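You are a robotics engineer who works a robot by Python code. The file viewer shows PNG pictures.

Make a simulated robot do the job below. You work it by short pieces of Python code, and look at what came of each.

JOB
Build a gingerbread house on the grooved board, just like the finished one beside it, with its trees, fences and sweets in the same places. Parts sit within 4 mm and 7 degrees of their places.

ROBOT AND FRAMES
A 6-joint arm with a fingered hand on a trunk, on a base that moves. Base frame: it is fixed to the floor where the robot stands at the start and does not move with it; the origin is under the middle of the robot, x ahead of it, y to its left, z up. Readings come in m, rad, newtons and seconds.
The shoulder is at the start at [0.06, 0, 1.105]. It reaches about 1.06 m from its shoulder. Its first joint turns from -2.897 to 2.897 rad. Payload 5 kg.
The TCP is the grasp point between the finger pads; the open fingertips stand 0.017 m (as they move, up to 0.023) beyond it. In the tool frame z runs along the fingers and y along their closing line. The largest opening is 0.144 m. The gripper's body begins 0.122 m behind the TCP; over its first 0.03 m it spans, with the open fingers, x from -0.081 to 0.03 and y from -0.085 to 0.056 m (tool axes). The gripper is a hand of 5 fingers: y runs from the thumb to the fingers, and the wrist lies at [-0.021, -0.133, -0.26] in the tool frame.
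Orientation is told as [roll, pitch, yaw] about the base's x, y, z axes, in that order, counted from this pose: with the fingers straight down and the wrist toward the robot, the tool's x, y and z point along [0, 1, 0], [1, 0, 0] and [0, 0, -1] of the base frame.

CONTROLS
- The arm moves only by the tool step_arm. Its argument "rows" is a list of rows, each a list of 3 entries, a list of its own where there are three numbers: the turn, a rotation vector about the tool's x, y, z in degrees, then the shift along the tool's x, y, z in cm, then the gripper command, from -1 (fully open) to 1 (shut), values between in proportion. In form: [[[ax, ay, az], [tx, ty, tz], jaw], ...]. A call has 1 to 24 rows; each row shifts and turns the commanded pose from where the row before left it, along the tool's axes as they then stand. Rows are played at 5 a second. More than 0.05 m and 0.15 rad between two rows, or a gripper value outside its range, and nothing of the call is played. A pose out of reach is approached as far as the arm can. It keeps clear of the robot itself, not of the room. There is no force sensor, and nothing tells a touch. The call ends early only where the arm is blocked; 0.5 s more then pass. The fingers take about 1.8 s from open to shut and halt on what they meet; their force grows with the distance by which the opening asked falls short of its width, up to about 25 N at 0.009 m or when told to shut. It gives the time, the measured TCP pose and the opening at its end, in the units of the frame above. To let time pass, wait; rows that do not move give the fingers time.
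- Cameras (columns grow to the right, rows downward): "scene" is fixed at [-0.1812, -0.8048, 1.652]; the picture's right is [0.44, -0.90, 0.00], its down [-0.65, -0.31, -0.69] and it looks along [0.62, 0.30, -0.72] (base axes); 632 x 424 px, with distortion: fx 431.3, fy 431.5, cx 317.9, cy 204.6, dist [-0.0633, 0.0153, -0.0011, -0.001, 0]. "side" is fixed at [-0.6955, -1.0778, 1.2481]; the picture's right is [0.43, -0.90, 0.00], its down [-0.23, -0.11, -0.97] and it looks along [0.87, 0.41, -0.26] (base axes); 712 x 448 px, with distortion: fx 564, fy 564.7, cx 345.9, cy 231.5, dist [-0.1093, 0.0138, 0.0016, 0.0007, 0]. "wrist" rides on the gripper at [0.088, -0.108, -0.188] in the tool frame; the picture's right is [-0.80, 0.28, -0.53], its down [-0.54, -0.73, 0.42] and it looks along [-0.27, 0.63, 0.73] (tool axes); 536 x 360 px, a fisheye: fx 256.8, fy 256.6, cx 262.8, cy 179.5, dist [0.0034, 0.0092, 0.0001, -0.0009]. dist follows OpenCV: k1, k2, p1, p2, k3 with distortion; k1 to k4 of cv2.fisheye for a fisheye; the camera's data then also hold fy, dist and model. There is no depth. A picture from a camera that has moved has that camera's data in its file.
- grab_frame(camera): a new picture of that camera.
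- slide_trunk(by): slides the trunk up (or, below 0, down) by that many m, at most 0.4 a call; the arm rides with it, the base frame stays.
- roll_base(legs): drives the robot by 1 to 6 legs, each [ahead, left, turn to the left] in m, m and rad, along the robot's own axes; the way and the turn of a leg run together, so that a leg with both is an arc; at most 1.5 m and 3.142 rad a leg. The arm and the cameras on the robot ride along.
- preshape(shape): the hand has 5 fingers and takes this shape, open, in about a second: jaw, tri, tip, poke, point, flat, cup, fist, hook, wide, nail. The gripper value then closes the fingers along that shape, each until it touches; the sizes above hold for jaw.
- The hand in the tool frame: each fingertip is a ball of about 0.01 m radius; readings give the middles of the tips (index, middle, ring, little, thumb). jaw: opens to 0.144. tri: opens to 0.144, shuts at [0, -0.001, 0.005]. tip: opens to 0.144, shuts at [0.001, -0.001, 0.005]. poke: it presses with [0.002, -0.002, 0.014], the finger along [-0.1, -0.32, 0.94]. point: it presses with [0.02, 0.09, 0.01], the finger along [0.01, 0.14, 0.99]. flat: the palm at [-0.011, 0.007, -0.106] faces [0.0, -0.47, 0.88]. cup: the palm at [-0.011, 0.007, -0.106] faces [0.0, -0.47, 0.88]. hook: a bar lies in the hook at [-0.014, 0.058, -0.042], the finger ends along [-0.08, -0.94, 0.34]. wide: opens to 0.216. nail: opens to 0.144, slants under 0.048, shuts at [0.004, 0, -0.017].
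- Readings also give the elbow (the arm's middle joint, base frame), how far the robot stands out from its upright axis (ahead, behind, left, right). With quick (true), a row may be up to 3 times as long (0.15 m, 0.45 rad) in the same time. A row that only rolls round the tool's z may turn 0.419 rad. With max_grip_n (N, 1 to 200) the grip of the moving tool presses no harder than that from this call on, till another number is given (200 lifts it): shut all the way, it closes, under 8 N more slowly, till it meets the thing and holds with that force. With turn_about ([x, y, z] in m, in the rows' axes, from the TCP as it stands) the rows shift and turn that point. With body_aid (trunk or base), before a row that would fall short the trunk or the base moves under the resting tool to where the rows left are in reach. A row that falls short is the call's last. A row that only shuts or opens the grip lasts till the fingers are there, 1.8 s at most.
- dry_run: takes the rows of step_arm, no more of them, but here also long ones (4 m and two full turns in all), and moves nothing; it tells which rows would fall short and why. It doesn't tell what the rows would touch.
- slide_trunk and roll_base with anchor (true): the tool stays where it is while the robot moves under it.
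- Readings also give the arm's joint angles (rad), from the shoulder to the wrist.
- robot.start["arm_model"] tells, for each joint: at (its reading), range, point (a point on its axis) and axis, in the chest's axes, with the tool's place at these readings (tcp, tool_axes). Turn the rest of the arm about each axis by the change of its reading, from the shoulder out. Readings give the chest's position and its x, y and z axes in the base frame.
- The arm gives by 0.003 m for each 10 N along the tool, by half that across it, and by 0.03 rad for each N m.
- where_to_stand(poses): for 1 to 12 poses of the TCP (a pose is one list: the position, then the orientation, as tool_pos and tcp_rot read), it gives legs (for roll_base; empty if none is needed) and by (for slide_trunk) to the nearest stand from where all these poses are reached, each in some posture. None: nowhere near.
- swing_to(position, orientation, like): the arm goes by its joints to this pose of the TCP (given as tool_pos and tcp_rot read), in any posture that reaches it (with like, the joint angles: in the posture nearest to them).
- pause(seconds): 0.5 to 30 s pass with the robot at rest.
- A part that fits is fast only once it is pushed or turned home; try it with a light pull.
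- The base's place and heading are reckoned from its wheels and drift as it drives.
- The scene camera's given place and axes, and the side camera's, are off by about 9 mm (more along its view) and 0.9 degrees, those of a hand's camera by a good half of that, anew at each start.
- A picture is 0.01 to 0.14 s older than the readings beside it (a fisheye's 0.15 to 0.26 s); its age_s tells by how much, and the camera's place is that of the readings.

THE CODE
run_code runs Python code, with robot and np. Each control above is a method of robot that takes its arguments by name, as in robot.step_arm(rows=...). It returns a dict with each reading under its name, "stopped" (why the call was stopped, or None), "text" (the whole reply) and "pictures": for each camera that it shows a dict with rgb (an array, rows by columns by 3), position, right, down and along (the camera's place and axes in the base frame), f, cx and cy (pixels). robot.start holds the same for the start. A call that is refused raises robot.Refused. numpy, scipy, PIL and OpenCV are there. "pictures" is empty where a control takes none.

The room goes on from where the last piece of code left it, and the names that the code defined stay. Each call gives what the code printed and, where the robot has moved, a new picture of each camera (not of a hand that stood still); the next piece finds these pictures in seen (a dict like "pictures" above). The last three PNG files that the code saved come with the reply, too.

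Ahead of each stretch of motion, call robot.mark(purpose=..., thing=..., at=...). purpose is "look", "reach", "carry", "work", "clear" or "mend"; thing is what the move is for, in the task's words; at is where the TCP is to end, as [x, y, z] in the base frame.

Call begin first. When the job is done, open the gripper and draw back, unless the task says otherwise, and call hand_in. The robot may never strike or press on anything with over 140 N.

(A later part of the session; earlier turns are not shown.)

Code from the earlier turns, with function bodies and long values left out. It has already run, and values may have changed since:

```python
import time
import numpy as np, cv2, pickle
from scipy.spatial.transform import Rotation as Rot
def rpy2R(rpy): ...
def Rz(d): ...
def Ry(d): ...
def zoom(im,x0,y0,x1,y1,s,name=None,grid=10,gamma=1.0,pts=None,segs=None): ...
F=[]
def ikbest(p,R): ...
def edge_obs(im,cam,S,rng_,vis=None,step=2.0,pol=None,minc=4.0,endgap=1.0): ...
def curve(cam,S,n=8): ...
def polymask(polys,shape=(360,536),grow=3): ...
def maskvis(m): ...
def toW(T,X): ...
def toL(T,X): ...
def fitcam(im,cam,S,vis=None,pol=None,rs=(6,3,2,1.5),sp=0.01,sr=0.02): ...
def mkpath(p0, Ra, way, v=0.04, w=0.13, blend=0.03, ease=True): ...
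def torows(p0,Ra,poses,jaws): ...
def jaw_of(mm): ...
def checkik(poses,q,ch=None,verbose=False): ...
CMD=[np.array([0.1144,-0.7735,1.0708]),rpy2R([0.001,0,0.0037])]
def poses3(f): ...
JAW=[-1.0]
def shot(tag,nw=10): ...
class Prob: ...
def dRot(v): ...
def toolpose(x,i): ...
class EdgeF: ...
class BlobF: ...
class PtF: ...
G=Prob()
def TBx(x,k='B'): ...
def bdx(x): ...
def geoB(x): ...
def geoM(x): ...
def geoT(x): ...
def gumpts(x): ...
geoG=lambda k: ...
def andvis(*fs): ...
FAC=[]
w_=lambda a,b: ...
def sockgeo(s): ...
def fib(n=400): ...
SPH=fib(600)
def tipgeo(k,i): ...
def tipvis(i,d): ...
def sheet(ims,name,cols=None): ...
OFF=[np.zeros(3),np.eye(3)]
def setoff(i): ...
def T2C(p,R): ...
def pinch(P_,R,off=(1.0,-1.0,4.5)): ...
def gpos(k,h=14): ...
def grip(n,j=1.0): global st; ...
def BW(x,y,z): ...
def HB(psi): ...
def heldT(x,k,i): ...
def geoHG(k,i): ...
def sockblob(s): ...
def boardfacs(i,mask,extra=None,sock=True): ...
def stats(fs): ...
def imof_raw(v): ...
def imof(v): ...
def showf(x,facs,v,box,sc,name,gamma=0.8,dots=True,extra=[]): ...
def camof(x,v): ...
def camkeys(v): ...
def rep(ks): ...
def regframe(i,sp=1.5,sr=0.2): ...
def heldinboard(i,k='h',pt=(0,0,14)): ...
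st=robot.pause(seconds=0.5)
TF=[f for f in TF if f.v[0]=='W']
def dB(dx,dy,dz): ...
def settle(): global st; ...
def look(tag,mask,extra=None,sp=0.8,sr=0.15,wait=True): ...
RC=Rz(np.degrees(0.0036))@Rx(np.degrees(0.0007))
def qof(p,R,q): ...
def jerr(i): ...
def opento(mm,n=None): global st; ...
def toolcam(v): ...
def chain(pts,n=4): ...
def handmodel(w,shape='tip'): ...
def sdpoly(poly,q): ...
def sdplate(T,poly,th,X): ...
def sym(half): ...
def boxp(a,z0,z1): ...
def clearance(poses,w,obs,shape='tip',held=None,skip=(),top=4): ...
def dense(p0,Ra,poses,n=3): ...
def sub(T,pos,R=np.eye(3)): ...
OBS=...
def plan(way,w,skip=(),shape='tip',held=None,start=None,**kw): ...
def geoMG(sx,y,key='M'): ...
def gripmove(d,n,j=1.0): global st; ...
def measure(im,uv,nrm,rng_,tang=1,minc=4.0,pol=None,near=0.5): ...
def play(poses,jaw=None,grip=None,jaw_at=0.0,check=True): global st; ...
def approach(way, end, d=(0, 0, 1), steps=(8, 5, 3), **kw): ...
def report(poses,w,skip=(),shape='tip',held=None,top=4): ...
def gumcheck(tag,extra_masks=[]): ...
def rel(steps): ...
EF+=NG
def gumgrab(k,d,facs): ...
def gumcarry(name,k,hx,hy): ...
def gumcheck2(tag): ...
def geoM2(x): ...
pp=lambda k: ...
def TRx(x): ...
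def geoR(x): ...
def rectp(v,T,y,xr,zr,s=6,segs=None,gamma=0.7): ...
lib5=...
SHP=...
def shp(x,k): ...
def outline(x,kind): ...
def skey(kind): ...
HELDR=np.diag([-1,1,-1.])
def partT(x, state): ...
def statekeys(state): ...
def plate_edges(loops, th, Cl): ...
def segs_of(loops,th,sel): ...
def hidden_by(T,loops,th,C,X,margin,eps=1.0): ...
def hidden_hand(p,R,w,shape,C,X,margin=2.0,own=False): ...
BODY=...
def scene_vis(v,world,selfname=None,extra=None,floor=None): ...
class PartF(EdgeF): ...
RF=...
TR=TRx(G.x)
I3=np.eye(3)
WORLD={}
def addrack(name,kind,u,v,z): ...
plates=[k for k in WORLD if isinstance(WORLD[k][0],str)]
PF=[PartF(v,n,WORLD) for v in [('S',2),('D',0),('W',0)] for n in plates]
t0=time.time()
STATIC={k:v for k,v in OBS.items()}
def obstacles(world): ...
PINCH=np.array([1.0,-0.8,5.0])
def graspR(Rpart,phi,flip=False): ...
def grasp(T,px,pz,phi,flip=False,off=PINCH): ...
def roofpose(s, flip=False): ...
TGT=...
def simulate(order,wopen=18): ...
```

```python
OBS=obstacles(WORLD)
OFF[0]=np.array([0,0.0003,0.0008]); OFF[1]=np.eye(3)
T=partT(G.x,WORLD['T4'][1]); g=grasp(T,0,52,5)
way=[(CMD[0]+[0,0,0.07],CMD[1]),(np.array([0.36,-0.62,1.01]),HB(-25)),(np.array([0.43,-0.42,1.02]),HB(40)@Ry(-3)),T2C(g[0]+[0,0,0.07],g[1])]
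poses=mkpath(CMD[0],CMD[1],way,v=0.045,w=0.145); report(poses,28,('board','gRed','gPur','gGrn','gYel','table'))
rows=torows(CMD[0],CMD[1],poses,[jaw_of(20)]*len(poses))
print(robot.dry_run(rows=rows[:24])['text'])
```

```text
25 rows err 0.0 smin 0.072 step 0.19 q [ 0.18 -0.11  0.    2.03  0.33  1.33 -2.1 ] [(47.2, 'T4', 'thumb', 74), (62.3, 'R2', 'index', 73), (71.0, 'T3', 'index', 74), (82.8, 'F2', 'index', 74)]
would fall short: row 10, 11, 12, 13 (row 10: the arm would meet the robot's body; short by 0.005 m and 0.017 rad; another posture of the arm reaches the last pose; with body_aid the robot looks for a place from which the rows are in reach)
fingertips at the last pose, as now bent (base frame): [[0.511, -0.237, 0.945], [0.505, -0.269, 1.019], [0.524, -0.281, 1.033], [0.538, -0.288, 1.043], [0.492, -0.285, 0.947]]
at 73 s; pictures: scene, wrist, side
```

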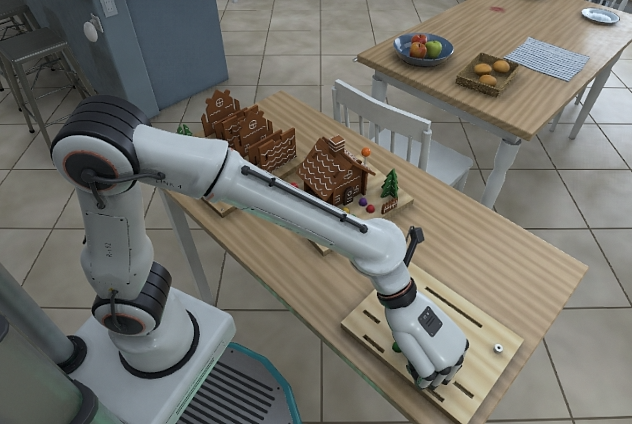

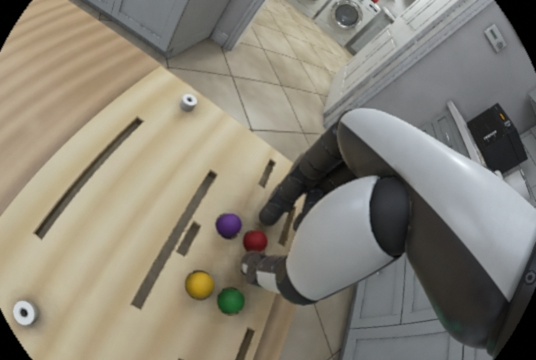

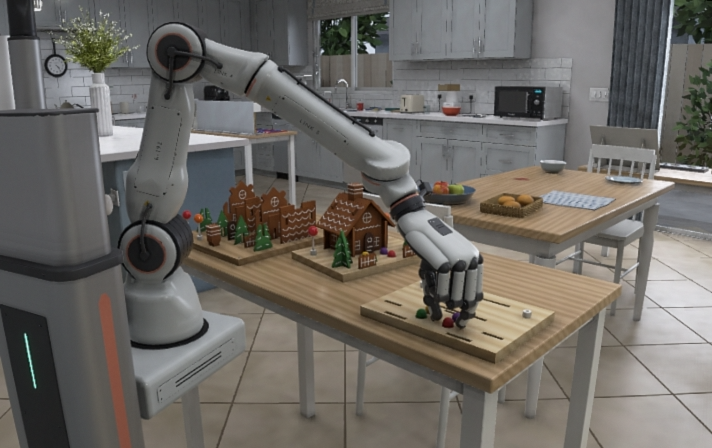

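```python
def dry(poses,jaw=None):
    # test the whole path, thinning long ones to 24 rows
    idx=np.unique(np.round(np.linspace(0,len(poses)-1,min(24,len(poses)))).astype(int)); ps=[poses[i] for i in idx]
    r=robot.dry_run(rows=torows(CMD[0],CMD[1],ps,[JAW[0] if jaw is None else jaw]*len(ps))); t=r['text'].split('fingertips')[0].strip(); print(t); return 'fall short: row' not in t
checkik(poses,st['joint angles'],np.array(st['chest position']),verbose=True)
way=[(CMD[0]+[0,0,0.06],CMD[1]),(np.array([0.43,-0.68,1.0]),HB(-25)),(np.array([0.51,-0.44,1.02]),HB(40)@Ry(-3)),T2C(g[0]+[0,0,0.07],g[1])]
poses=mkpath(CMD[0],CMD[1],way,v=0.047,w=0.149); report(poses,28,('board','gRed','gPur','gGrn','gYel','table')); dry(poses)
```

```text
[ 0.233 -0.836  0.859] [ 1.14  0.08  2.06 -0.93  0.73  1.06] 0.0 0.081
[ 0.236 -0.832  0.898] [ 1.13  0.03  2.01 -0.88  0.82  0.94] 0.0 0.089
[ 0.247 -0.812  0.919] [ 1.12 -0.05  2.04 -0.79  0.8   0.78] 0.0 0.086
[ 0.263 -0.785  0.932] [ 1.09 -0.13  2.09 -0.69  0.76  0.62] 0.0 0.08
[ 0.279 -0.757  0.945] [ 1.07 -0.21  2.13 -0.58  0.75  0.44] 0.0 0.076
[ 0.295 -0.73   0.958] [ 1.04 -0.27  2.15 -0.47  0.75  0.24] 0.0 0.073
[ 0.311 -0.703  0.971] [ 1.02 -0.33  2.17 -0.36  0.77  0.05] 0.0 0.072
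[ 0.327 -0.676  0.984] [ 0.99 -0.37  2.17 -0.26  0.81 -0.13] 0.0 0.073
[ 0.343 -0.648  0.997] [ 0.95 -0.41  2.17 -0.17  0.86 -0.3 ] 0.0 0.075
[ 0.358 -0.622  1.007] [ 0.92 -0.43  2.16 -0.1   0.91 -0.47] 0.0 0.077
[ 0.368 -0.597  1.011] [ 0.9  -0.46  2.17 -0.03  0.94 -0.63] 0.0 0.079
[ 0.377 -0.572  1.012] [ 0.87 -0.48  2.18  0.04  0.98 -0.79] 0.0 0.081
[ 0.385 -0.548  1.014] [ 0.85 -0.49  2.19  0.1   1.03 -0.94] 0.0 0.083
[ 0.394 -0.523  1.015] [ 0.81 -0.49  2.19  0.14  1.08 -1.07] 0.0 0.087
[ 0.402 -0.499  1.016] [ 0.77 -0.49  2.18  0.17  1.13 -1.2 ] 0.0 0.09
[ 0.411 -0.474  1.017] [ 0.73 -0.48  2.17  0.19  1.18 -1.31] 0.0 0.094
[ 0.42  -0.45   1.019] [ 0.68 -0.47  2.16  0.2   1.23 -1.42] 0.0 0.098
[ 0.429 -0.425  1.018] [ 0.62 -0.45  2.14  0.21  1.27 -1.52] 0.0 0.102
[ 0.44  -0.399  1.011] [ 0.55 -0.42  2.14  0.24  1.29 -1.61] 0.0 0.106
[ 0.452 -0.371  0.999] [ 0.48 -0.38  2.14  0.27  1.29 -1.71] 0.0 0.109
[ 0.464 -0.344  0.987] [ 0.41 -0.33  2.13  0.29  1.29 -1.8 ] 0.0 0.113
[ 0.476 -0.317  0.975] [ 0.34 -0.27  2.11  0.31  1.3  -1.89] 0.0 0.118
[ 0.488 -0.289  0.963] [ 0.27 -0.21  2.09  0.32  1.31 -1.98] 0.0 0.122
[ 0.5   -0.262  0.951] [ 0.2  -0.14  2.05  0.33  1.32 -2.07] 0.0 0.127
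[ 0.505 -0.253  0.947] [ 0.18 -0.11  2.03  0.33  1.33 -2.1 ] 0.0 0.129
24 rows err 0.0 smin 0.075 step 0.19 q [ 0.18 -0.11  0.    2.03  0.33  1.33 -2.1 ] [(47.2, 'T4', 'thumb', 71), (53.9, 'R2', 'index', 66), (56.6, 'mchim', 'index', 47), (58.8, 'mhouse', 'index', 44)]
every row is in reach
at 73 s; pictures: scene, wrist, side
```

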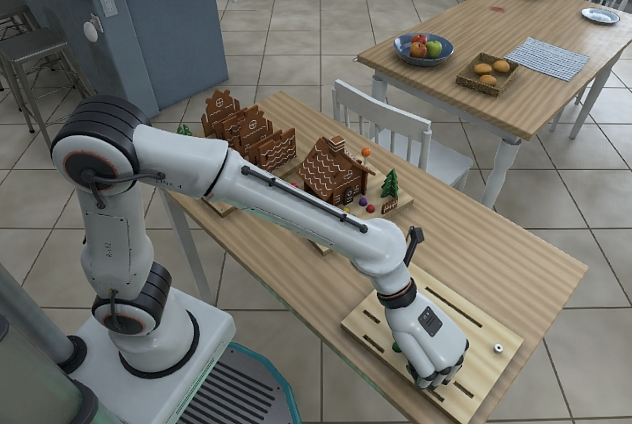

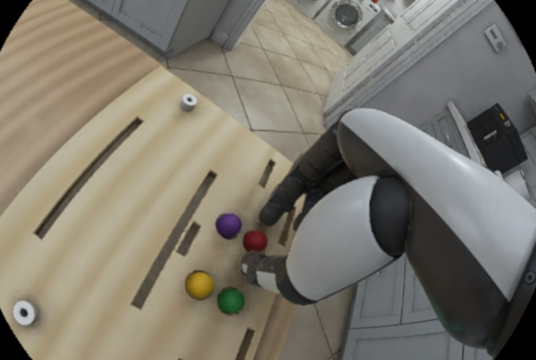

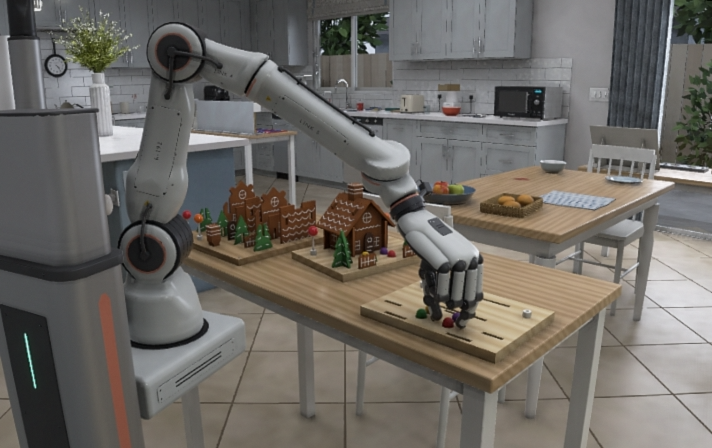

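```python
robot.mark(purpose='reach',thing='lower half of the left tree',at=list(g[0]))
play(poses,jaw=jaw_of(22),jaw_at=0.2)
settle(); f=shot('aboveT4'); i=len(F)-1; regframe(i,1.0,0.15); f['w']=22; iA=i
v=('W',i); NP=[PartF(v,n,WORLD) for n in plates]
zoom(f['wrist'],0,0,536,360,2.4,'a.png',grid=20)
showf(G.x,NP,v,(40,0,380,330),3.6,'b.png',dots=False,extra=curve(camof(G.x,v),geoR(G.x),20))
```

```text
t 78.5 rows 24 read-cmd mm [0.6 1.6 2. ] deg [-0.17  0.04  0.14] width 21.2 trunk [-0.364, 0.226]
at 79 s; pictures: scene, wrist, side, a.png, b.png
```

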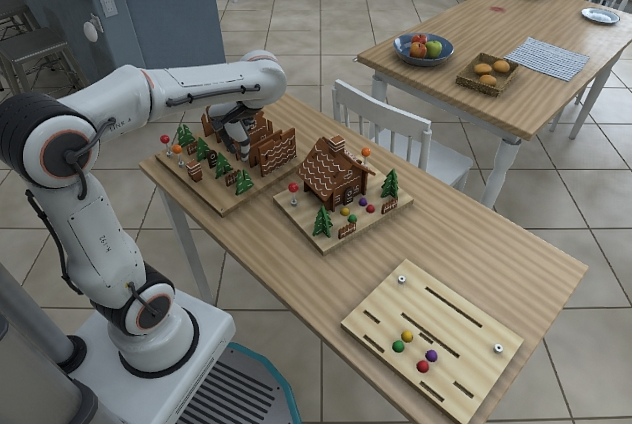

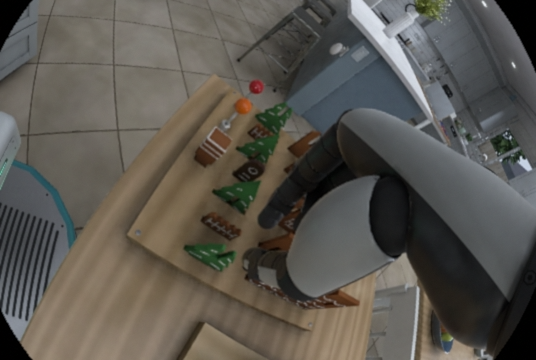

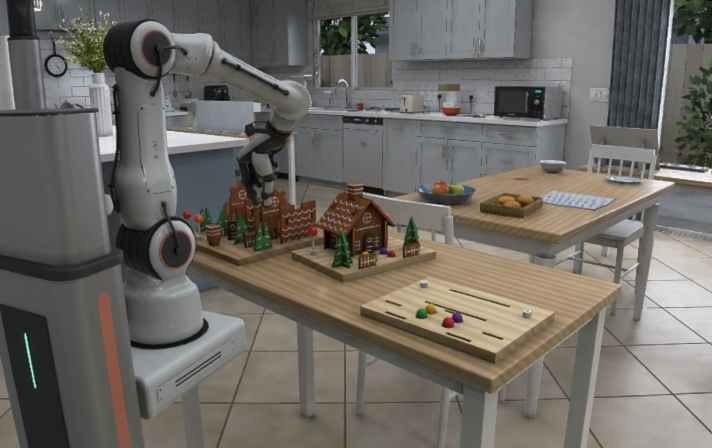

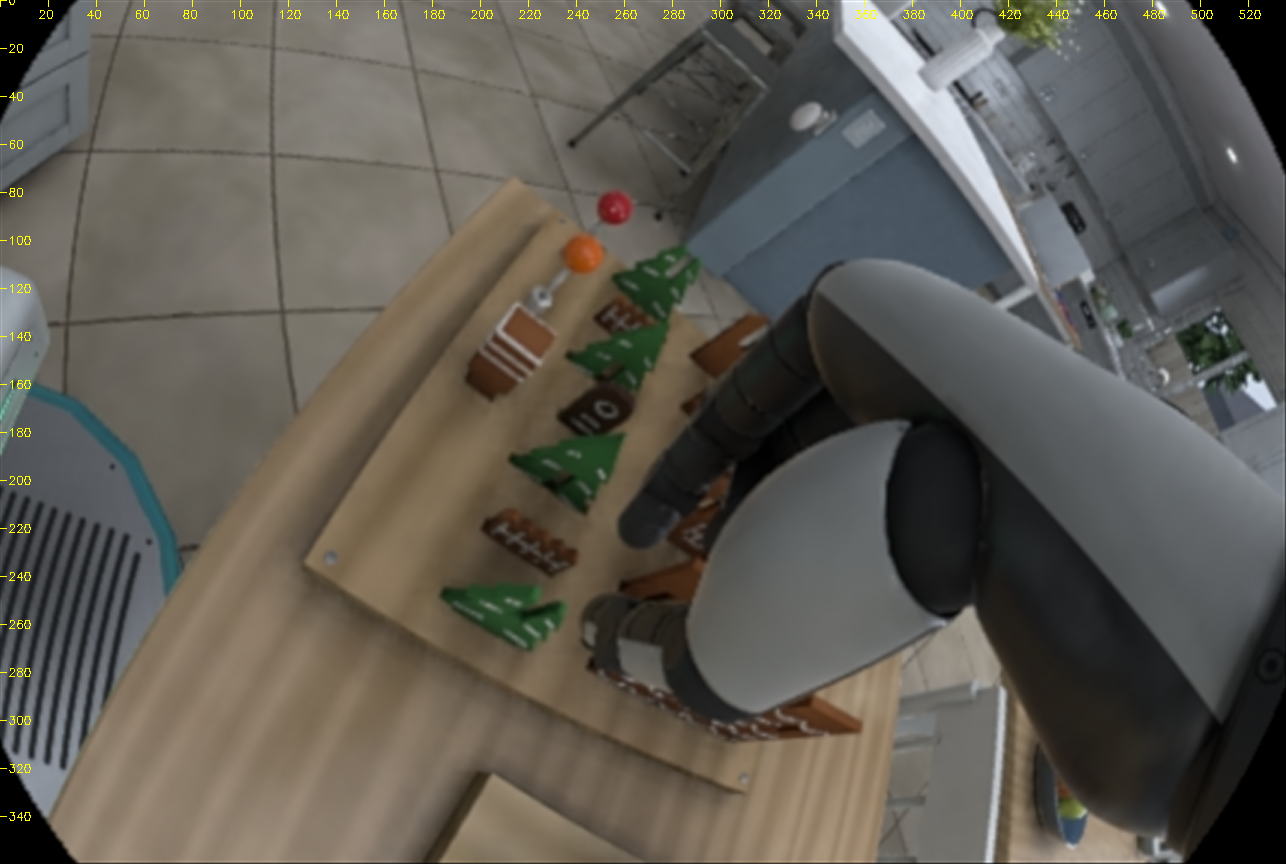

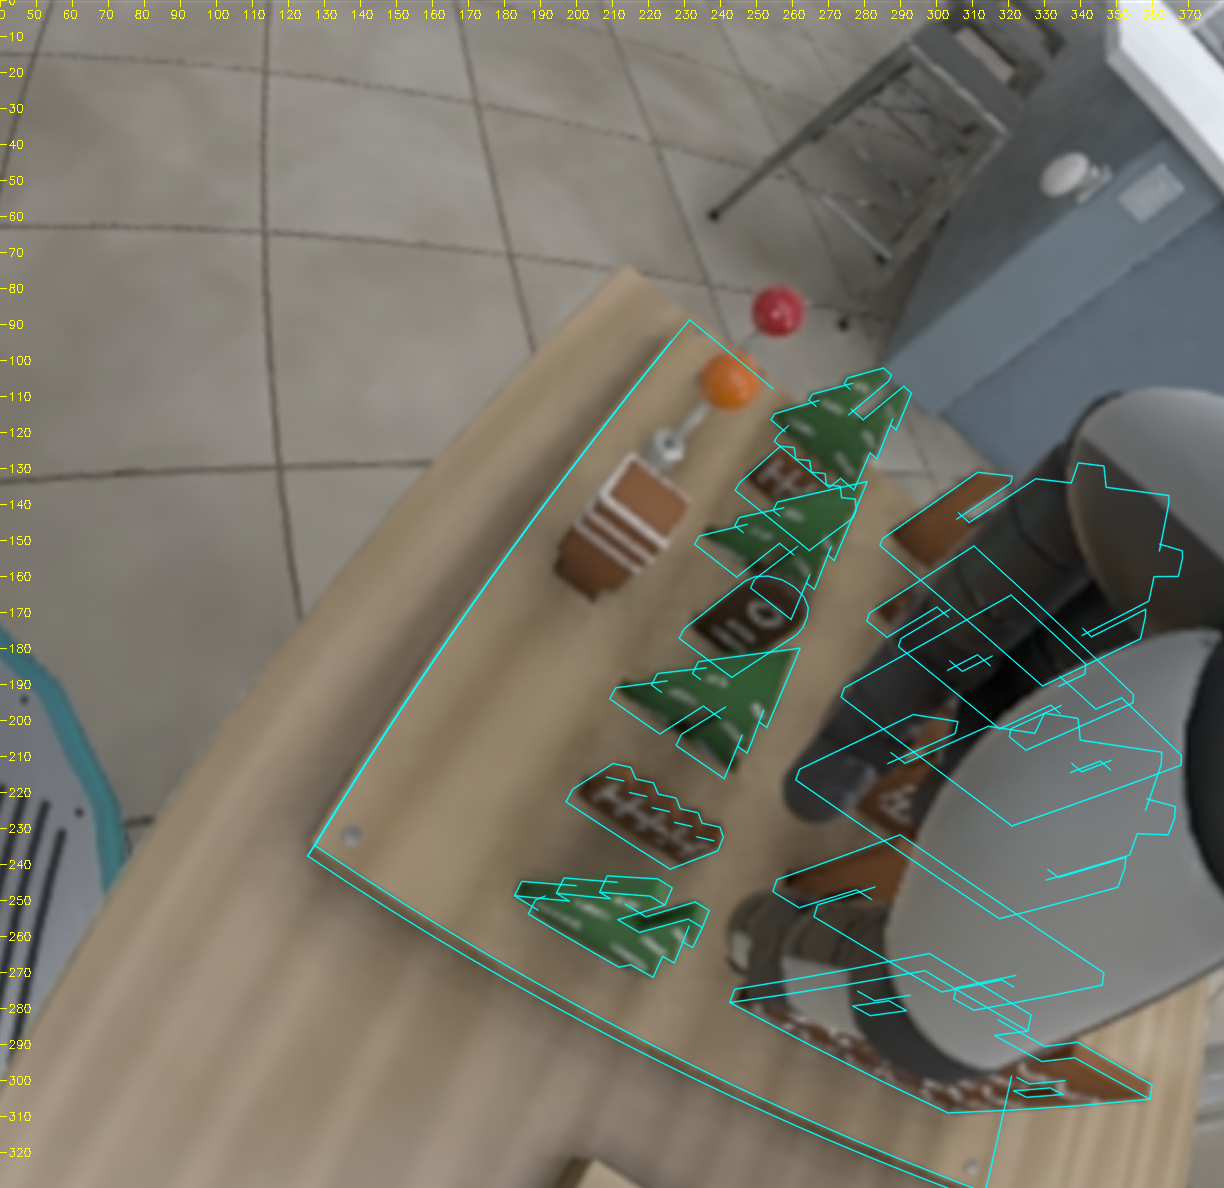

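```python
G.var('lol',[12.5,2.0,62.5],[1.5,0.6,5])
def geoLol(n): return lambda x:toW(TRx(x),x['r_'+n][:3]+SPH*x['lol'][0])
def rackfacs(i,world,parts=None,rackvis=None):
    v=('W',i); fs=[PartF(v,n,world) for n in (parts or world) if isinstance(world[n][0],str) and world[n][1][0]=='rack']
    fs.append(EdgeF(v,['RK','rd'],geoR,scene_vis(v,world,None,rackvis or (lambda X,uv,idx:(idx==0)|(idx==1)|(idx==5)|(idx==6))),name='rack',sig=0.4,gain=0.15,minc=3))
    for n in('lolR','lolO'):
        if n in world and world[n][1][0]=='rack': fs.append(BlobF(v,['RK','r_'+n,'lol'],geoLol(n),scene_vis(v,world,n,None) and scene_vis(v,{k:w for k,w in world.items() if k!=n}),name=n))
    return fs
NP=rackfacs(iA,WORLD)
G.solve(NP,free=['w%d'%iA],rs=(2,1.5),it=2); rep(['w%d'%iA])
LF=[BlobF(v,['RK','r_'+n,'lol'],geoLol(n),None,name=n) for v in [('S',2),('D',0),('W',0)] for n in('lolR','lolO')]
MW={}
for n,k,pos,R_ in [('mTlo','treeLo',[112,-60,0],I3),('mTup','treeUp',[112,-60,0],Rz(-90)),('mFR','fence',[70,-104,0],I3),('mFL','fence',[-70,-104,0],I3),('mdoor','door',[0,-21,0],I3)]:
    G.var('m_'+n,pos+[0,0,0],[0.2,0.2,0.1,0.2,0.1,0.2]); MW[n]=(k,('model','m_'+n,R_,None))
F[15]['w']=38; F[3]['w']=36
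MF=[PartF(('W',15),n,MW) for n in MW]+[PartF(('W',3),n,MW) for n in ('mFL','mFR','mTup','mTlo')]
for j in (17,22,28): EF+=F[j]['facs']
ALL=FAC+EF+TF+RF+PF+NP+LF+MF
t0=time.time(); G.solve(ALL,rs=(1.5,1.5),it=2); print(time.time()-t0)
rep(['HE','B','RK','rd','M','th','lol','w%d'%iA]+['r_'+n for n in plates]+['r_lolR','r_lolO'])
for k in SHP: print(k,{a:round(float(b),1) for a,b in shp(G.x,k).items()})
stats(NP+MF)
showf(G.x,NP,('W',iA),(170,170,290,290),8,'a.png'); showf(G.x,MF,('W',15),(20,60,250,240),5,'b.png',gamma=0.6)
```

```text
w31 [ 1.24 -0.06 -0.97  0.07  0.01 -0.02] [0.23 0.15 0.32 0.07 0.1  0.03]
12.475305795669556
HE [-1.88  3.87  3.7  -0.03  0.4  -0.41] [0.4  0.4  0.93 0.05 0.05 0.08]
B [ 316.29 -827.8   820.94  -18.02] [0.39 0.34 0.9  0.07]
RK [ 402.76 -245.59  819.51  -19.17] [0.76 0.64 1.07 0.1 ]
rd [322.09 335.32  18.71] [1.49 3.87 0.49]
M [ 592.06 -506.28   62.02] [0.47 0.46 0.1 ]
th [7.02] [0.09]
lol [12.63  2.   62.5 ] [0.09 0.6  5.  ]
w31 [ 0.16 -0.26 -0.54 -0.01 -0.04 -0.02] [0.74 0.68 0.58 0.1  0.12 0.08]
r_T4 [97.62 25.75  0.45  0.04 -0.01  0.28] [0.58 0.61 0.94 0.53 0.36 0.56]
r_F2 [97.38 73.42  0.23  0.16  0.01 -0.09] [0.66 0.9  1.27 1.26 0.39 0.59]
r_T3 [ 97.73 121.81  -9.73   0.01  -0.01   0.03] [0.5  0.83 0.85 0.64 0.31 0.65]
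r_door [ 97.31 168.74   0.35  -0.3   -0.     0.08] [0.59 1.08 1.3  1.24 0.39 0.68]
r_T2 [ 97.45 217.39  -9.15  -0.22   0.18   0.07] [0.54 1.17 0.87 0.88 0.34 0.67]
r_F1 [ 97.33 264.58  -0.08   0.07   0.01   0.01] [0.7  1.59 1.31 1.47 0.4  0.7 ]
r_T1 [ 97.3  311.99   1.    -0.11  -0.11   0.14] [0.48 1.25 0.77 1.07 0.33 0.68]
r_R2 [229.75  34.67  -8.94  -0.24   0.    -0.16] [0.66 0.6  1.03 0.33 0.3  0.32]
r_W2 [231.35  89.93  -9.74  -0.32   0.08   0.1 ] [1.11 1.05 1.13 0.82 0.35 0.47]
r_G2 [229.76 143.17  -0.17  -0.13   0.1   -0.03] [0.79 1.   1.03 0.59 0.35 0.4 ]
r_R1 [231.97 198.4  -10.86   0.17   0.08   0.32] [1.04 1.5  1.09 0.87 0.35 0.53]
r_W1 [230.95 251.47 -10.03  -1.22   0.01  -0.04] [1.11 1.48 1.13 1.1  0.35 0.55]
r_G1 [228.59 302.91   0.68   0.11  -0.02   0.17] [0.77 1.29 1.04 0.75 0.34 0.49]
r_lolR [ 29.98 299.55  61.76   0.     0.     0.  ] [0.34 0.78 0.51 0.   0.   0.  ]
r_lolO [ 29.87 234.34  61.97   0.     0.     0.  ] [0.32 0.69 0.51 0.   0.   0.  ]
tree {'b': 31.2, 'x1': 19.1, 'z1': 26.0, 'o1': 24.6, 'x2': 13.6, 'z2': 47.9, 'o2': 18.6, 'H': 87.0, 'top': 67.1, 'sw': 4.1, 'sl': 35.3, 'tab': 20.0, 'd': 10.0, 'su': 35.6}
fence {'a': 24.9, 'z1': 25.3, 'z2': 31.1, 'd': 10.0}
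door {'a': 14.8, 'z1': 38.8, 'H': 55.0, 'd': 10.0}
gable {'a': 69.8, 'H': 135.2, 'xs': 51.9, 'sw': 4.3, 'sl': 38.7, 's0': 32.1, 's1': 51.2, 't0': 34.6, 't1': 48.7, 'th': 14.6, 'd': 10.0, 'k': 1.0}
wall {'a': 62.4, 'H': 76.8, 'xs': 44.9, 'sw': 3.9, 'sl': 38.6}
roof {'a': 63.7, 'H': 110.4, 'na': 13.7, 'nd': 14.4, 'hx': 45.5, 'hw': 4.0, 's0': 31.4, 's1': 50.7}
[(('W', 31), 'T4', 72, 0.43), (('W', 31), 'F2', 30, 0.43), (('W', 31), 'T3', 58, 0.42), (('W', 31), 'door', 17, 0.18), (('W', 31), 'T2', 53, 0.32), (('W', 31), 'F1', 9, 0.1), (('W', 31), 'T1', 49, 0.25), (('W', 31), 'R2', 54, 0.3), (('W', 31), 'W2', 30, 0.44), (('W', 31), 'G2', 12, 0.67), (('W', 31), 'W1', 5, 0.13), (('W', 31), 'G1', 35, 0.1), (('W', 31), 'rack', 206, 0.14), (('W', 31), 'lolR', 24, 0.19), (('W', 31), 'lolO', 24, 0.4), (('W', 15), 'mTlo', 115, 0.43), (('W', 15), 'mTup', 188, 0.28), (('W', 15), 'mFR', 71, 0.33), (('W', 15), 'mFL', 43, 0.38), (('W', 15), 'mdoor', 53, 0.33), (('W', 3), 'mFL', 33, 0.34), (('W', 3), 'mFR', 31, 0.38), (('W', 3), 'mTup', 58, 0.42), (('W', 3), 'mTlo', 46, 0.65)]
at 79 s; pictures: a.png, b.png
```

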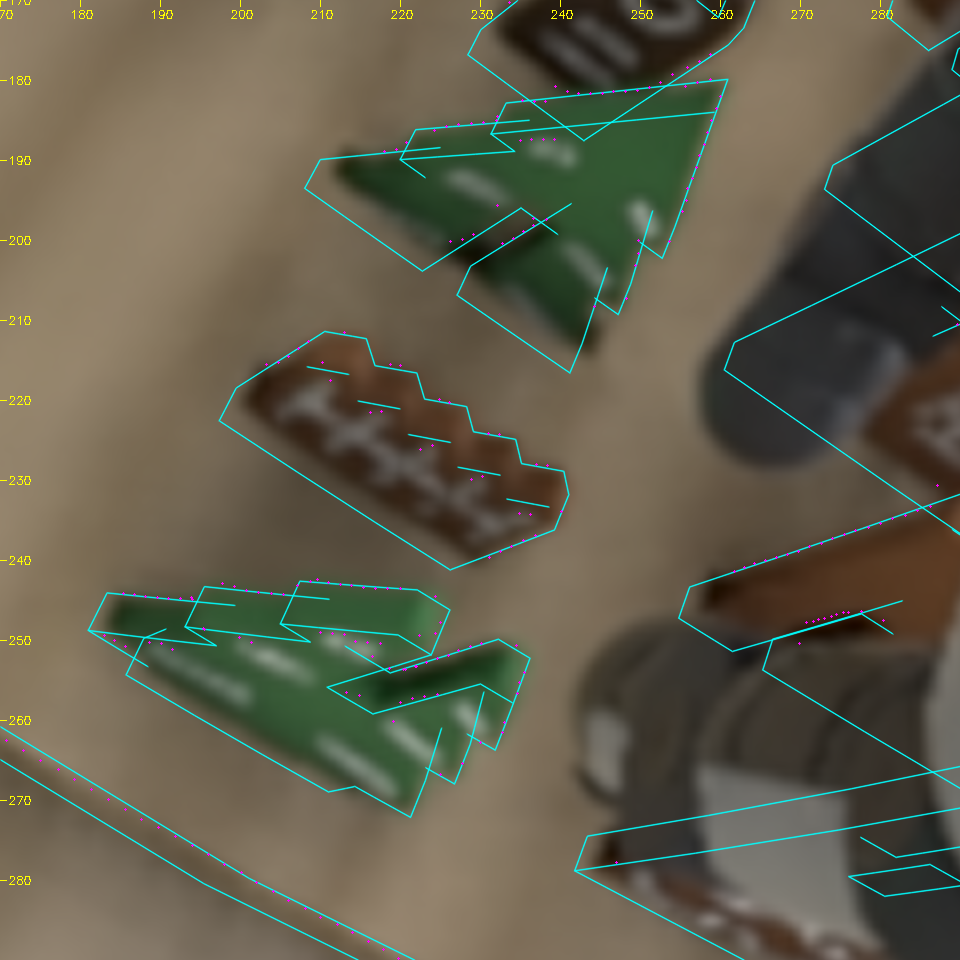

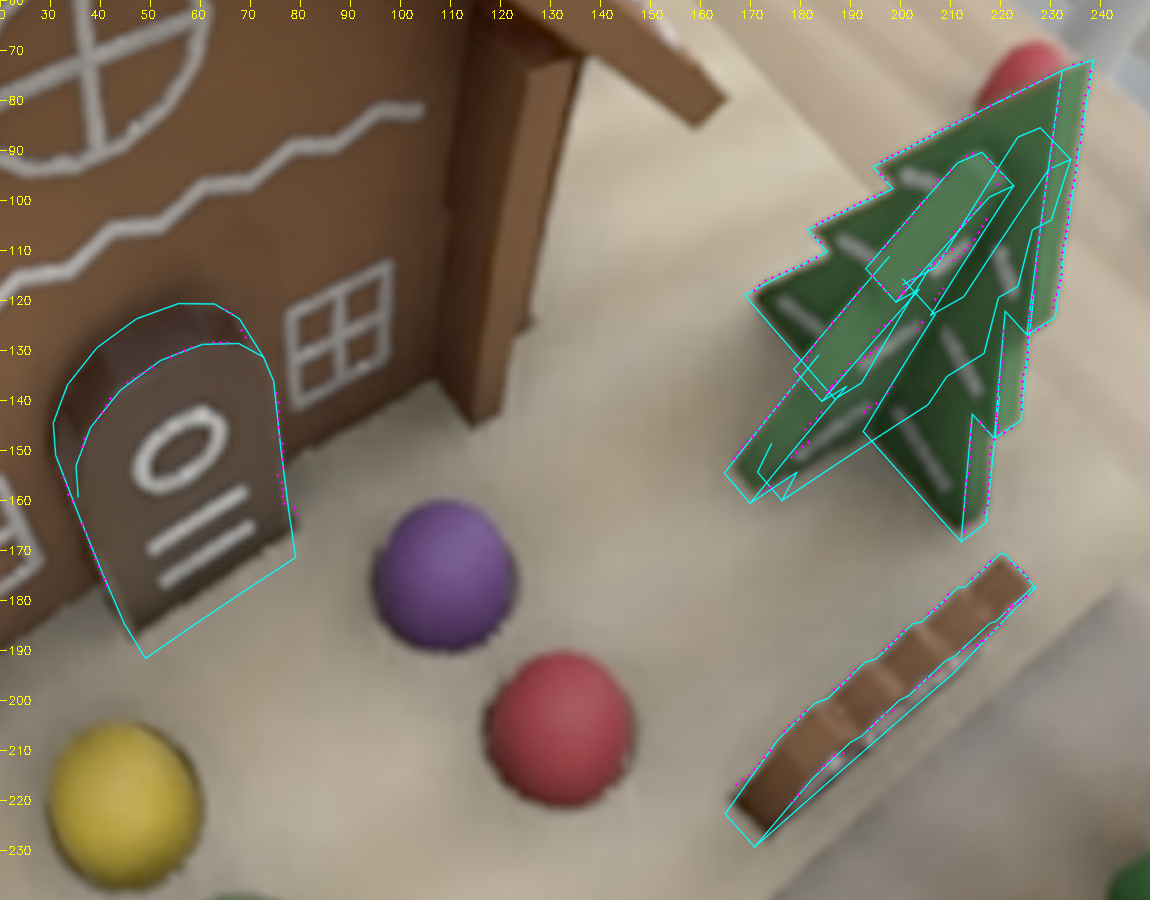

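```python
setoff(iA)
OFF[1]=I3
T=partT(G.x,WORLD['T4'][1]); T=(T[0],TRx(G.x)[1]); g=grasp(T,0,52,5)
poses=approach([],T2C(*g),steps=(12,8,4),v=0.025); OBS=obstacles(WORLD); report(poses,22)
play(poses)
def racklook(tag,w,parts=None,wait=True,refine=()):
    if wait: settle()
    f=shot(tag); i=len(F)-1; regframe(i,1.0,0.15); f['w']=w
    fs=rackfacs(i,WORLD,parts); G.solve(fs,free=['w%d'%i],rs=(2.5,1.5),it=2); f['facs']=fs
    rep(['w%d'%i]); setoff(i); return i
def intool(i,name,pt):
    p,R=toolpose(G.x,i); return R.T@(toW(partT(G.x,WORLD[name][1]),pt)-p)*1e3
i=racklook('aroundT4',22); print('pinch point in tool',intool(i,'T4',[0,0,52])); stats(F[i]['facs'])
showf(G.x,F[i]['facs'],('W',i),(170,150,310,290),7,'a.png')
```

```text
true-cmd [0.39 2.12 1.6 ] [-0.17  0.03  0.07]
7 rows err 0.0 smin 0.125 step 0.04 q [ 0.18 -0.04  0.    2.14  0.45  1.17 -2.18] [(7.1, 'T4', 'index', 20), (12.1, 'R2', 'little', 20), (21.6, 'F2', 'index', 20), (40.0, 'rack', 'index', 20)]
t 81.0 rows 7 read-cmd mm [ 1.5  0.8 -0.8] deg [ 0.04 -0.06  0.05] width 21.2 trunk [-0.364, 0.226]
w32 [-0.45 -0.83 -0.46 -0.08 -0.06 -0.08] [0.12 0.09 0.22 0.05 0.08 0.03]
true-cmd [ 1.44  0.59 -1.45] [ 0.03 -0.12 -0.02]
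pinch point in tool [2.2411 0.2594 1.8305]
[(('W', 32), 'T4', 94, 0.51), (('W', 32), 'F2', 26, 0.53), (('W', 32), 'T3', 58, 0.46), (('W', 32), 'door', 19, 0.24), (('W', 32), 'T2', 59, 0.5), (('W', 32), 'F1', 12, 0.25), (('W', 32), 'T1', 49, 0.18), (('W', 32), 'R2', 74, 0.28), (('W', 32), 'G1', 29, 0.36), (('W', 32), 'rack', 205, 0.19), (('W', 32), 'lolR', 22, 0.38), (('W', 32), 'lolO', 24, 0.34)]
at 82 s; pictures: scene, wrist, side, a.png
```

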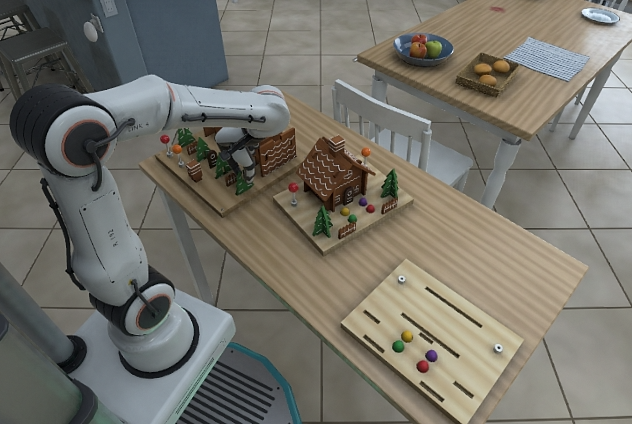

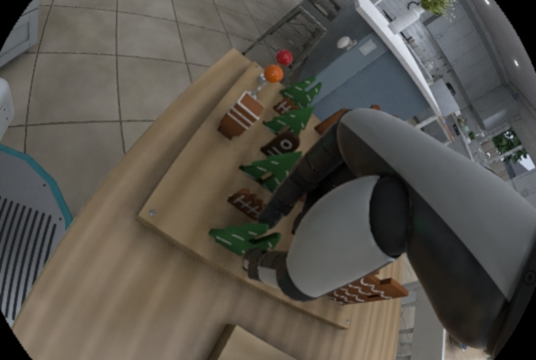

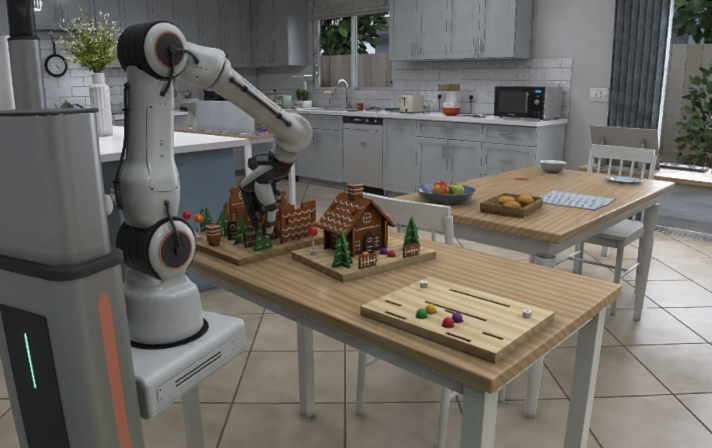

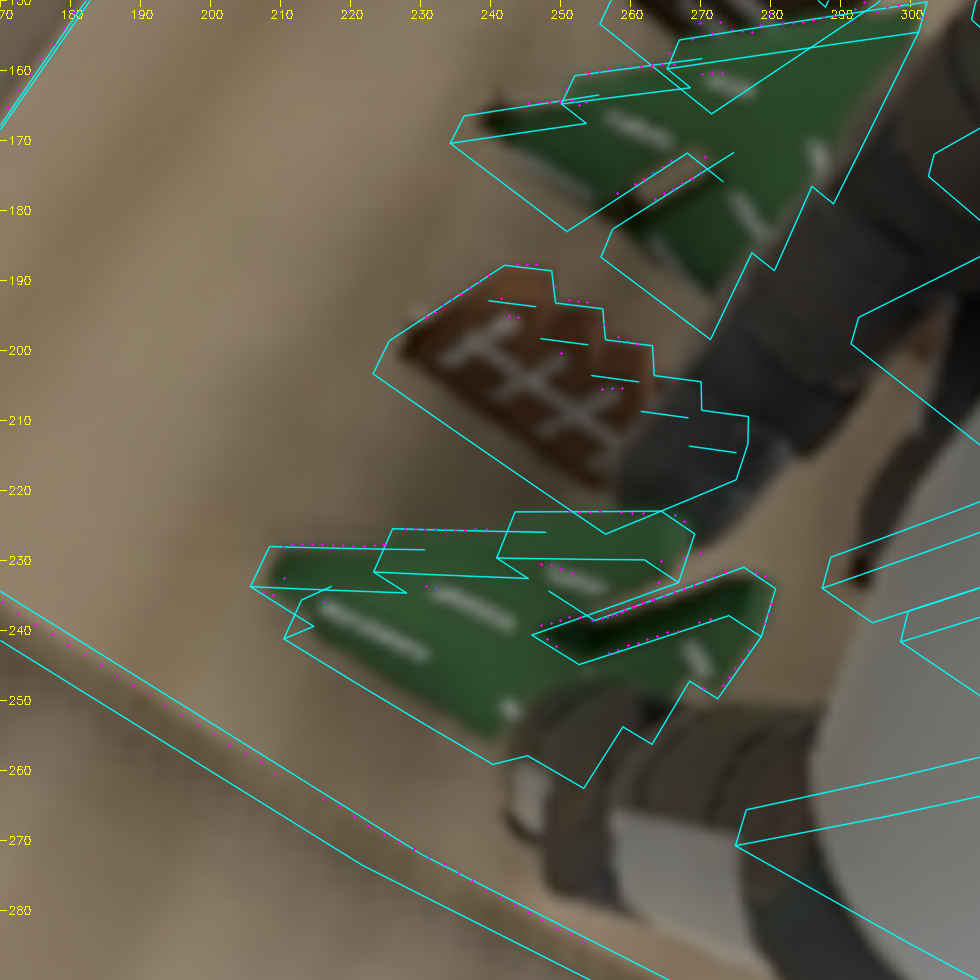

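```python
gripmove(CMD[1]@np.array([1.0,0.9,0])*1e-3,12)
def takehold(name,i,free_sig=(1.5,1.5,0.5,2,1,2)):
    # refit the part in the rack after the squeeze, then attach it to the tool
    k=WORLD[name][1][1]; G.pr[k]=(G.x[k].copy(),np.array(free_sig,float))
    fs=[PartF(('W',i),name,WORLD)]; G.solve(fs,free=[k],rs=(2.5,1.5)); rep([k]); stats(fs)
    T=partT(G.x,WORLD[name][1]); p,R=toolpose(G.x,i); hk='h_'+name
    G.var(hk,np.r_[R.T@(T[0]-p)*1e3,0,0,0],[1.5,1.5,1.0,2,2,2]); WORLD[name]=(WORLD[name][0],('tool',hk,R.T@T[1],i)); print(hk,G.x[hk][:3],np.round(np.degrees(Rot.from_matrix(HELDR.T@R.T@T[1]).as_rotvec()),2))
    return fs
others=lambda n:[k for k in WORLD if k!=n]
i=racklook('gripT4',6,others('T4'),wait=False); fs=takehold('T4',i)
showf(G.x,fs,('W',i),(190,190,300,290),9,'a.png',gamma=0.6)
```

```text
t 83.2 width 3.5 None tips [[2.2, 9.2, 6.4], [-11.5, -5.2, -75.3], [1.7, -13.3, 3.0]] read-cmd [ 1.2  0.2 -0.2]
w33 [-0.18 -0.47 -0.59 -0.04 -0.02 -0.01] [0.14 0.12 0.28 0.06 0.1  0.04]
true-cmd [ 1.06  0.67 -0.89] [ 0.06 -0.12 -0.03]
r_T4 [97.67 25.54  0.54  1.    0.25  1.1 ] [0.81 0.76 0.49 0.68 0.76 1.11]
[(('W', 33), 'T4', 70, 0.37)]
h_T4 [ 5.4474 -0.8513 54.1231] [0.95 5.35 1.09]
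at 83 s; pictures: scene, wrist, side, a.png
```

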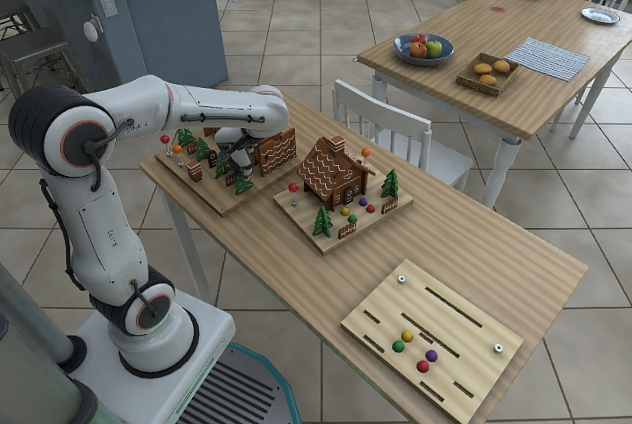

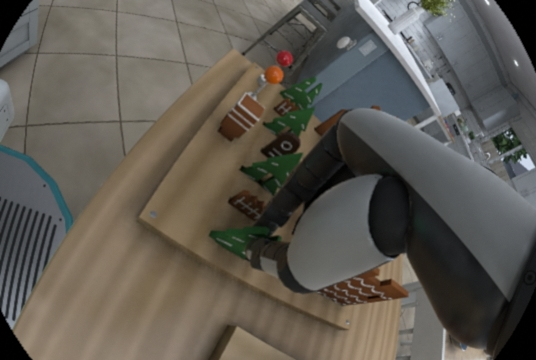

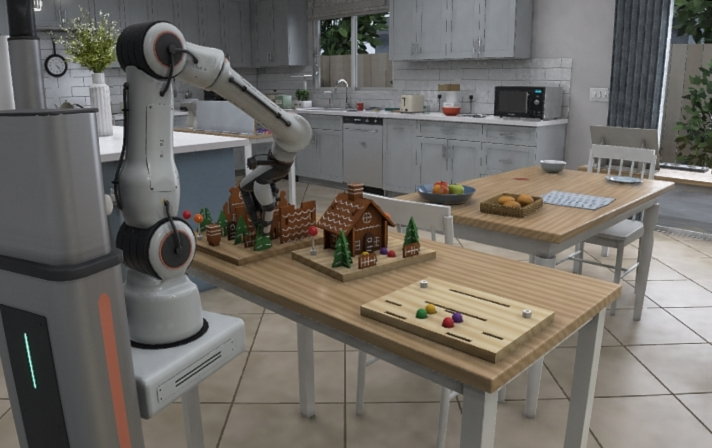

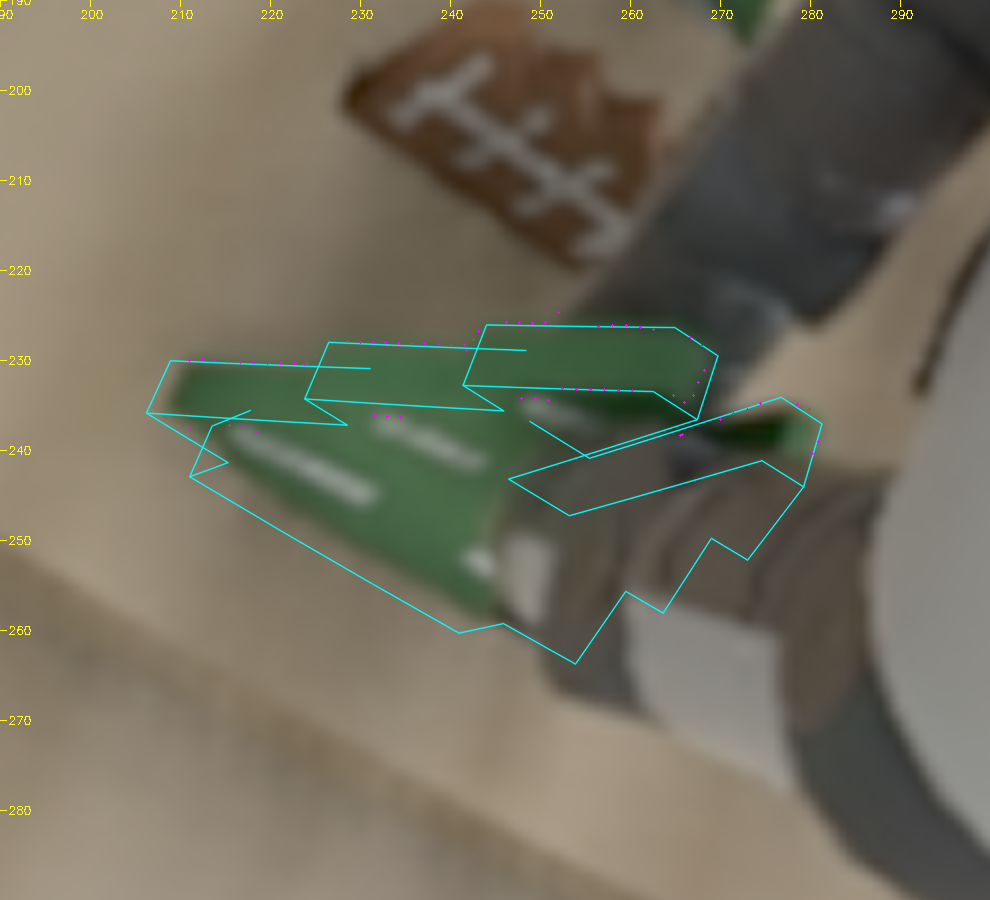

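```python
def heldspheres(name):
    kind,state=WORLD[name]; lp=outline(G.x,kind)[0] if isinstance(kind,str) else kind[0][0]; pts=[]
    for a,b in zip(lp,np.roll(lp,-1,0)):
        k=max(1,int(np.linalg.norm(b-a)/5)); pts+=[a+(b-a)*t for t in np.arange(k)/k]
    pts=np.array(pts); v=G.x[state[1]]; q=np.stack([pts[:,0],0*pts[:,0],pts[:,1]],1)@(state[2]@dRot(v[3:])).T+v[:3]
    return np.c_[q,np.full(len(q),3.5)]
def toolfor(name,Tw):
    kind,state=WORLD[name]; v=G.x[state[1]]; R=Tw[1]@(state[2]@dRot(v[3:])).T; return Tw[0]-R@v[:3]*1e-3,R
def target(name,dz=0,dx=0,dy=0):
    pos,R_=TGT[name]; return sub(TBx(G.x),np.array(pos,float)+[dx,dy,dz],R_)
def liftrows(steps=(3,5,8,14)):
    return [(CMD[0]+[0,0,s*1e-3],CMD[1]) for s in np.cumsum(steps)]
def carrypath(way,end,lift=(3,5,8,14),steps=(8,5,3),**kw):
    up=liftrows(lift); tot=sum(steps)*1e-3
    poses=up+mkpath(up[-1][0],up[-1][1],way+[(end[0]+[0,0,tot],end[1])],**kw); r=tot
    for s in steps: r-=s*1e-3; poses.append((end[0]+[0,0,r],end[1]))
    return poses
def play(poses,jaw=None,grip=None,jaw_at=0.0,check=True):
    global st
    if check:
        c=checkik(poses,st['joint angles'],np.array(st['chest position']))
        if c['err']>0.001 or c['maxstep']>0.6: raise RuntimeError(str(c))
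    j1=JAW[0] if jaw is None else jaw
    jaws=[JAW[0] if (i+1)/len(poses)<=jaw_at else j1 for i in range(len(poses))]
    rows=torows(CMD[0],CMD[1],poses,jaws); n=len(rows)
    cuts=[n] if n<=24 else [min(max(n-24,SPLIT[0]),24),n]
    assert n<=48
    a=0
    for b_ in cuts:
        kw={} if grip is None else {'max_grip_n':grip}
        st=robot.step_arm(rows=rows[a:b_],**kw); a=b_
        CMD[0],CMD[1]=poses[b_-1]; JAW[0]=jaws[b_-1]
        if st['stopped']: print('STOPPED',st['stopped'],st['text']); break
    d=np.array(st['tool_pos'])-CMD[0]; dr=Rot.from_matrix(rpy2R(st['tcp_rot'])@CMD[1].T).as_rotvec()
    print('t %.1f rows %d read-cmd mm'%(st['t'],len(rows)),np.round(d*1e3,1),'deg',np.round(np.degrees(dr),2),'width %.1f'%(1e3*st['width']),'trunk',st['trunk travel left (down, up)'])
SPLIT=[4]
OFF[0]=np.array([0,0.001,0.0008]); OFF[1]=I3; OBS=obstacles(WORLD)
e=T2C(*toolfor('T4',target('T4',10+8)))
way=[(CMD[0]+[0,0,0.09],CMD[1]),(np.array([0.50,-0.42,1.0]),HB(50)@Ry(-5)),(np.array([0.42,-0.62,0.98]),HB(15)@Ry(-5)),(e[0]+[0.01,0.005,0.045],e[1])]
poses=carrypath(way,e,v=0.047,w=0.14); report(poses,6,('board','rack','table'),held=heldspheres('T4')); ok=dry(poses)
```

```text
23 rows err 0.0 smin 0.092 step 0.1 q [ 1.28 -0.15  0.    2.2   0.46  0.87 -1.63] [(11.3, 'mtree-1', 'held', 38), (11.5, 'mtreeX-1', 'held', 38), (12.4, 'R2', 'little', 0), (20.9, 'mlol-1', 'held', 27)]
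every row is in reach
at 83 s; pictures: scene, wrist, side
```

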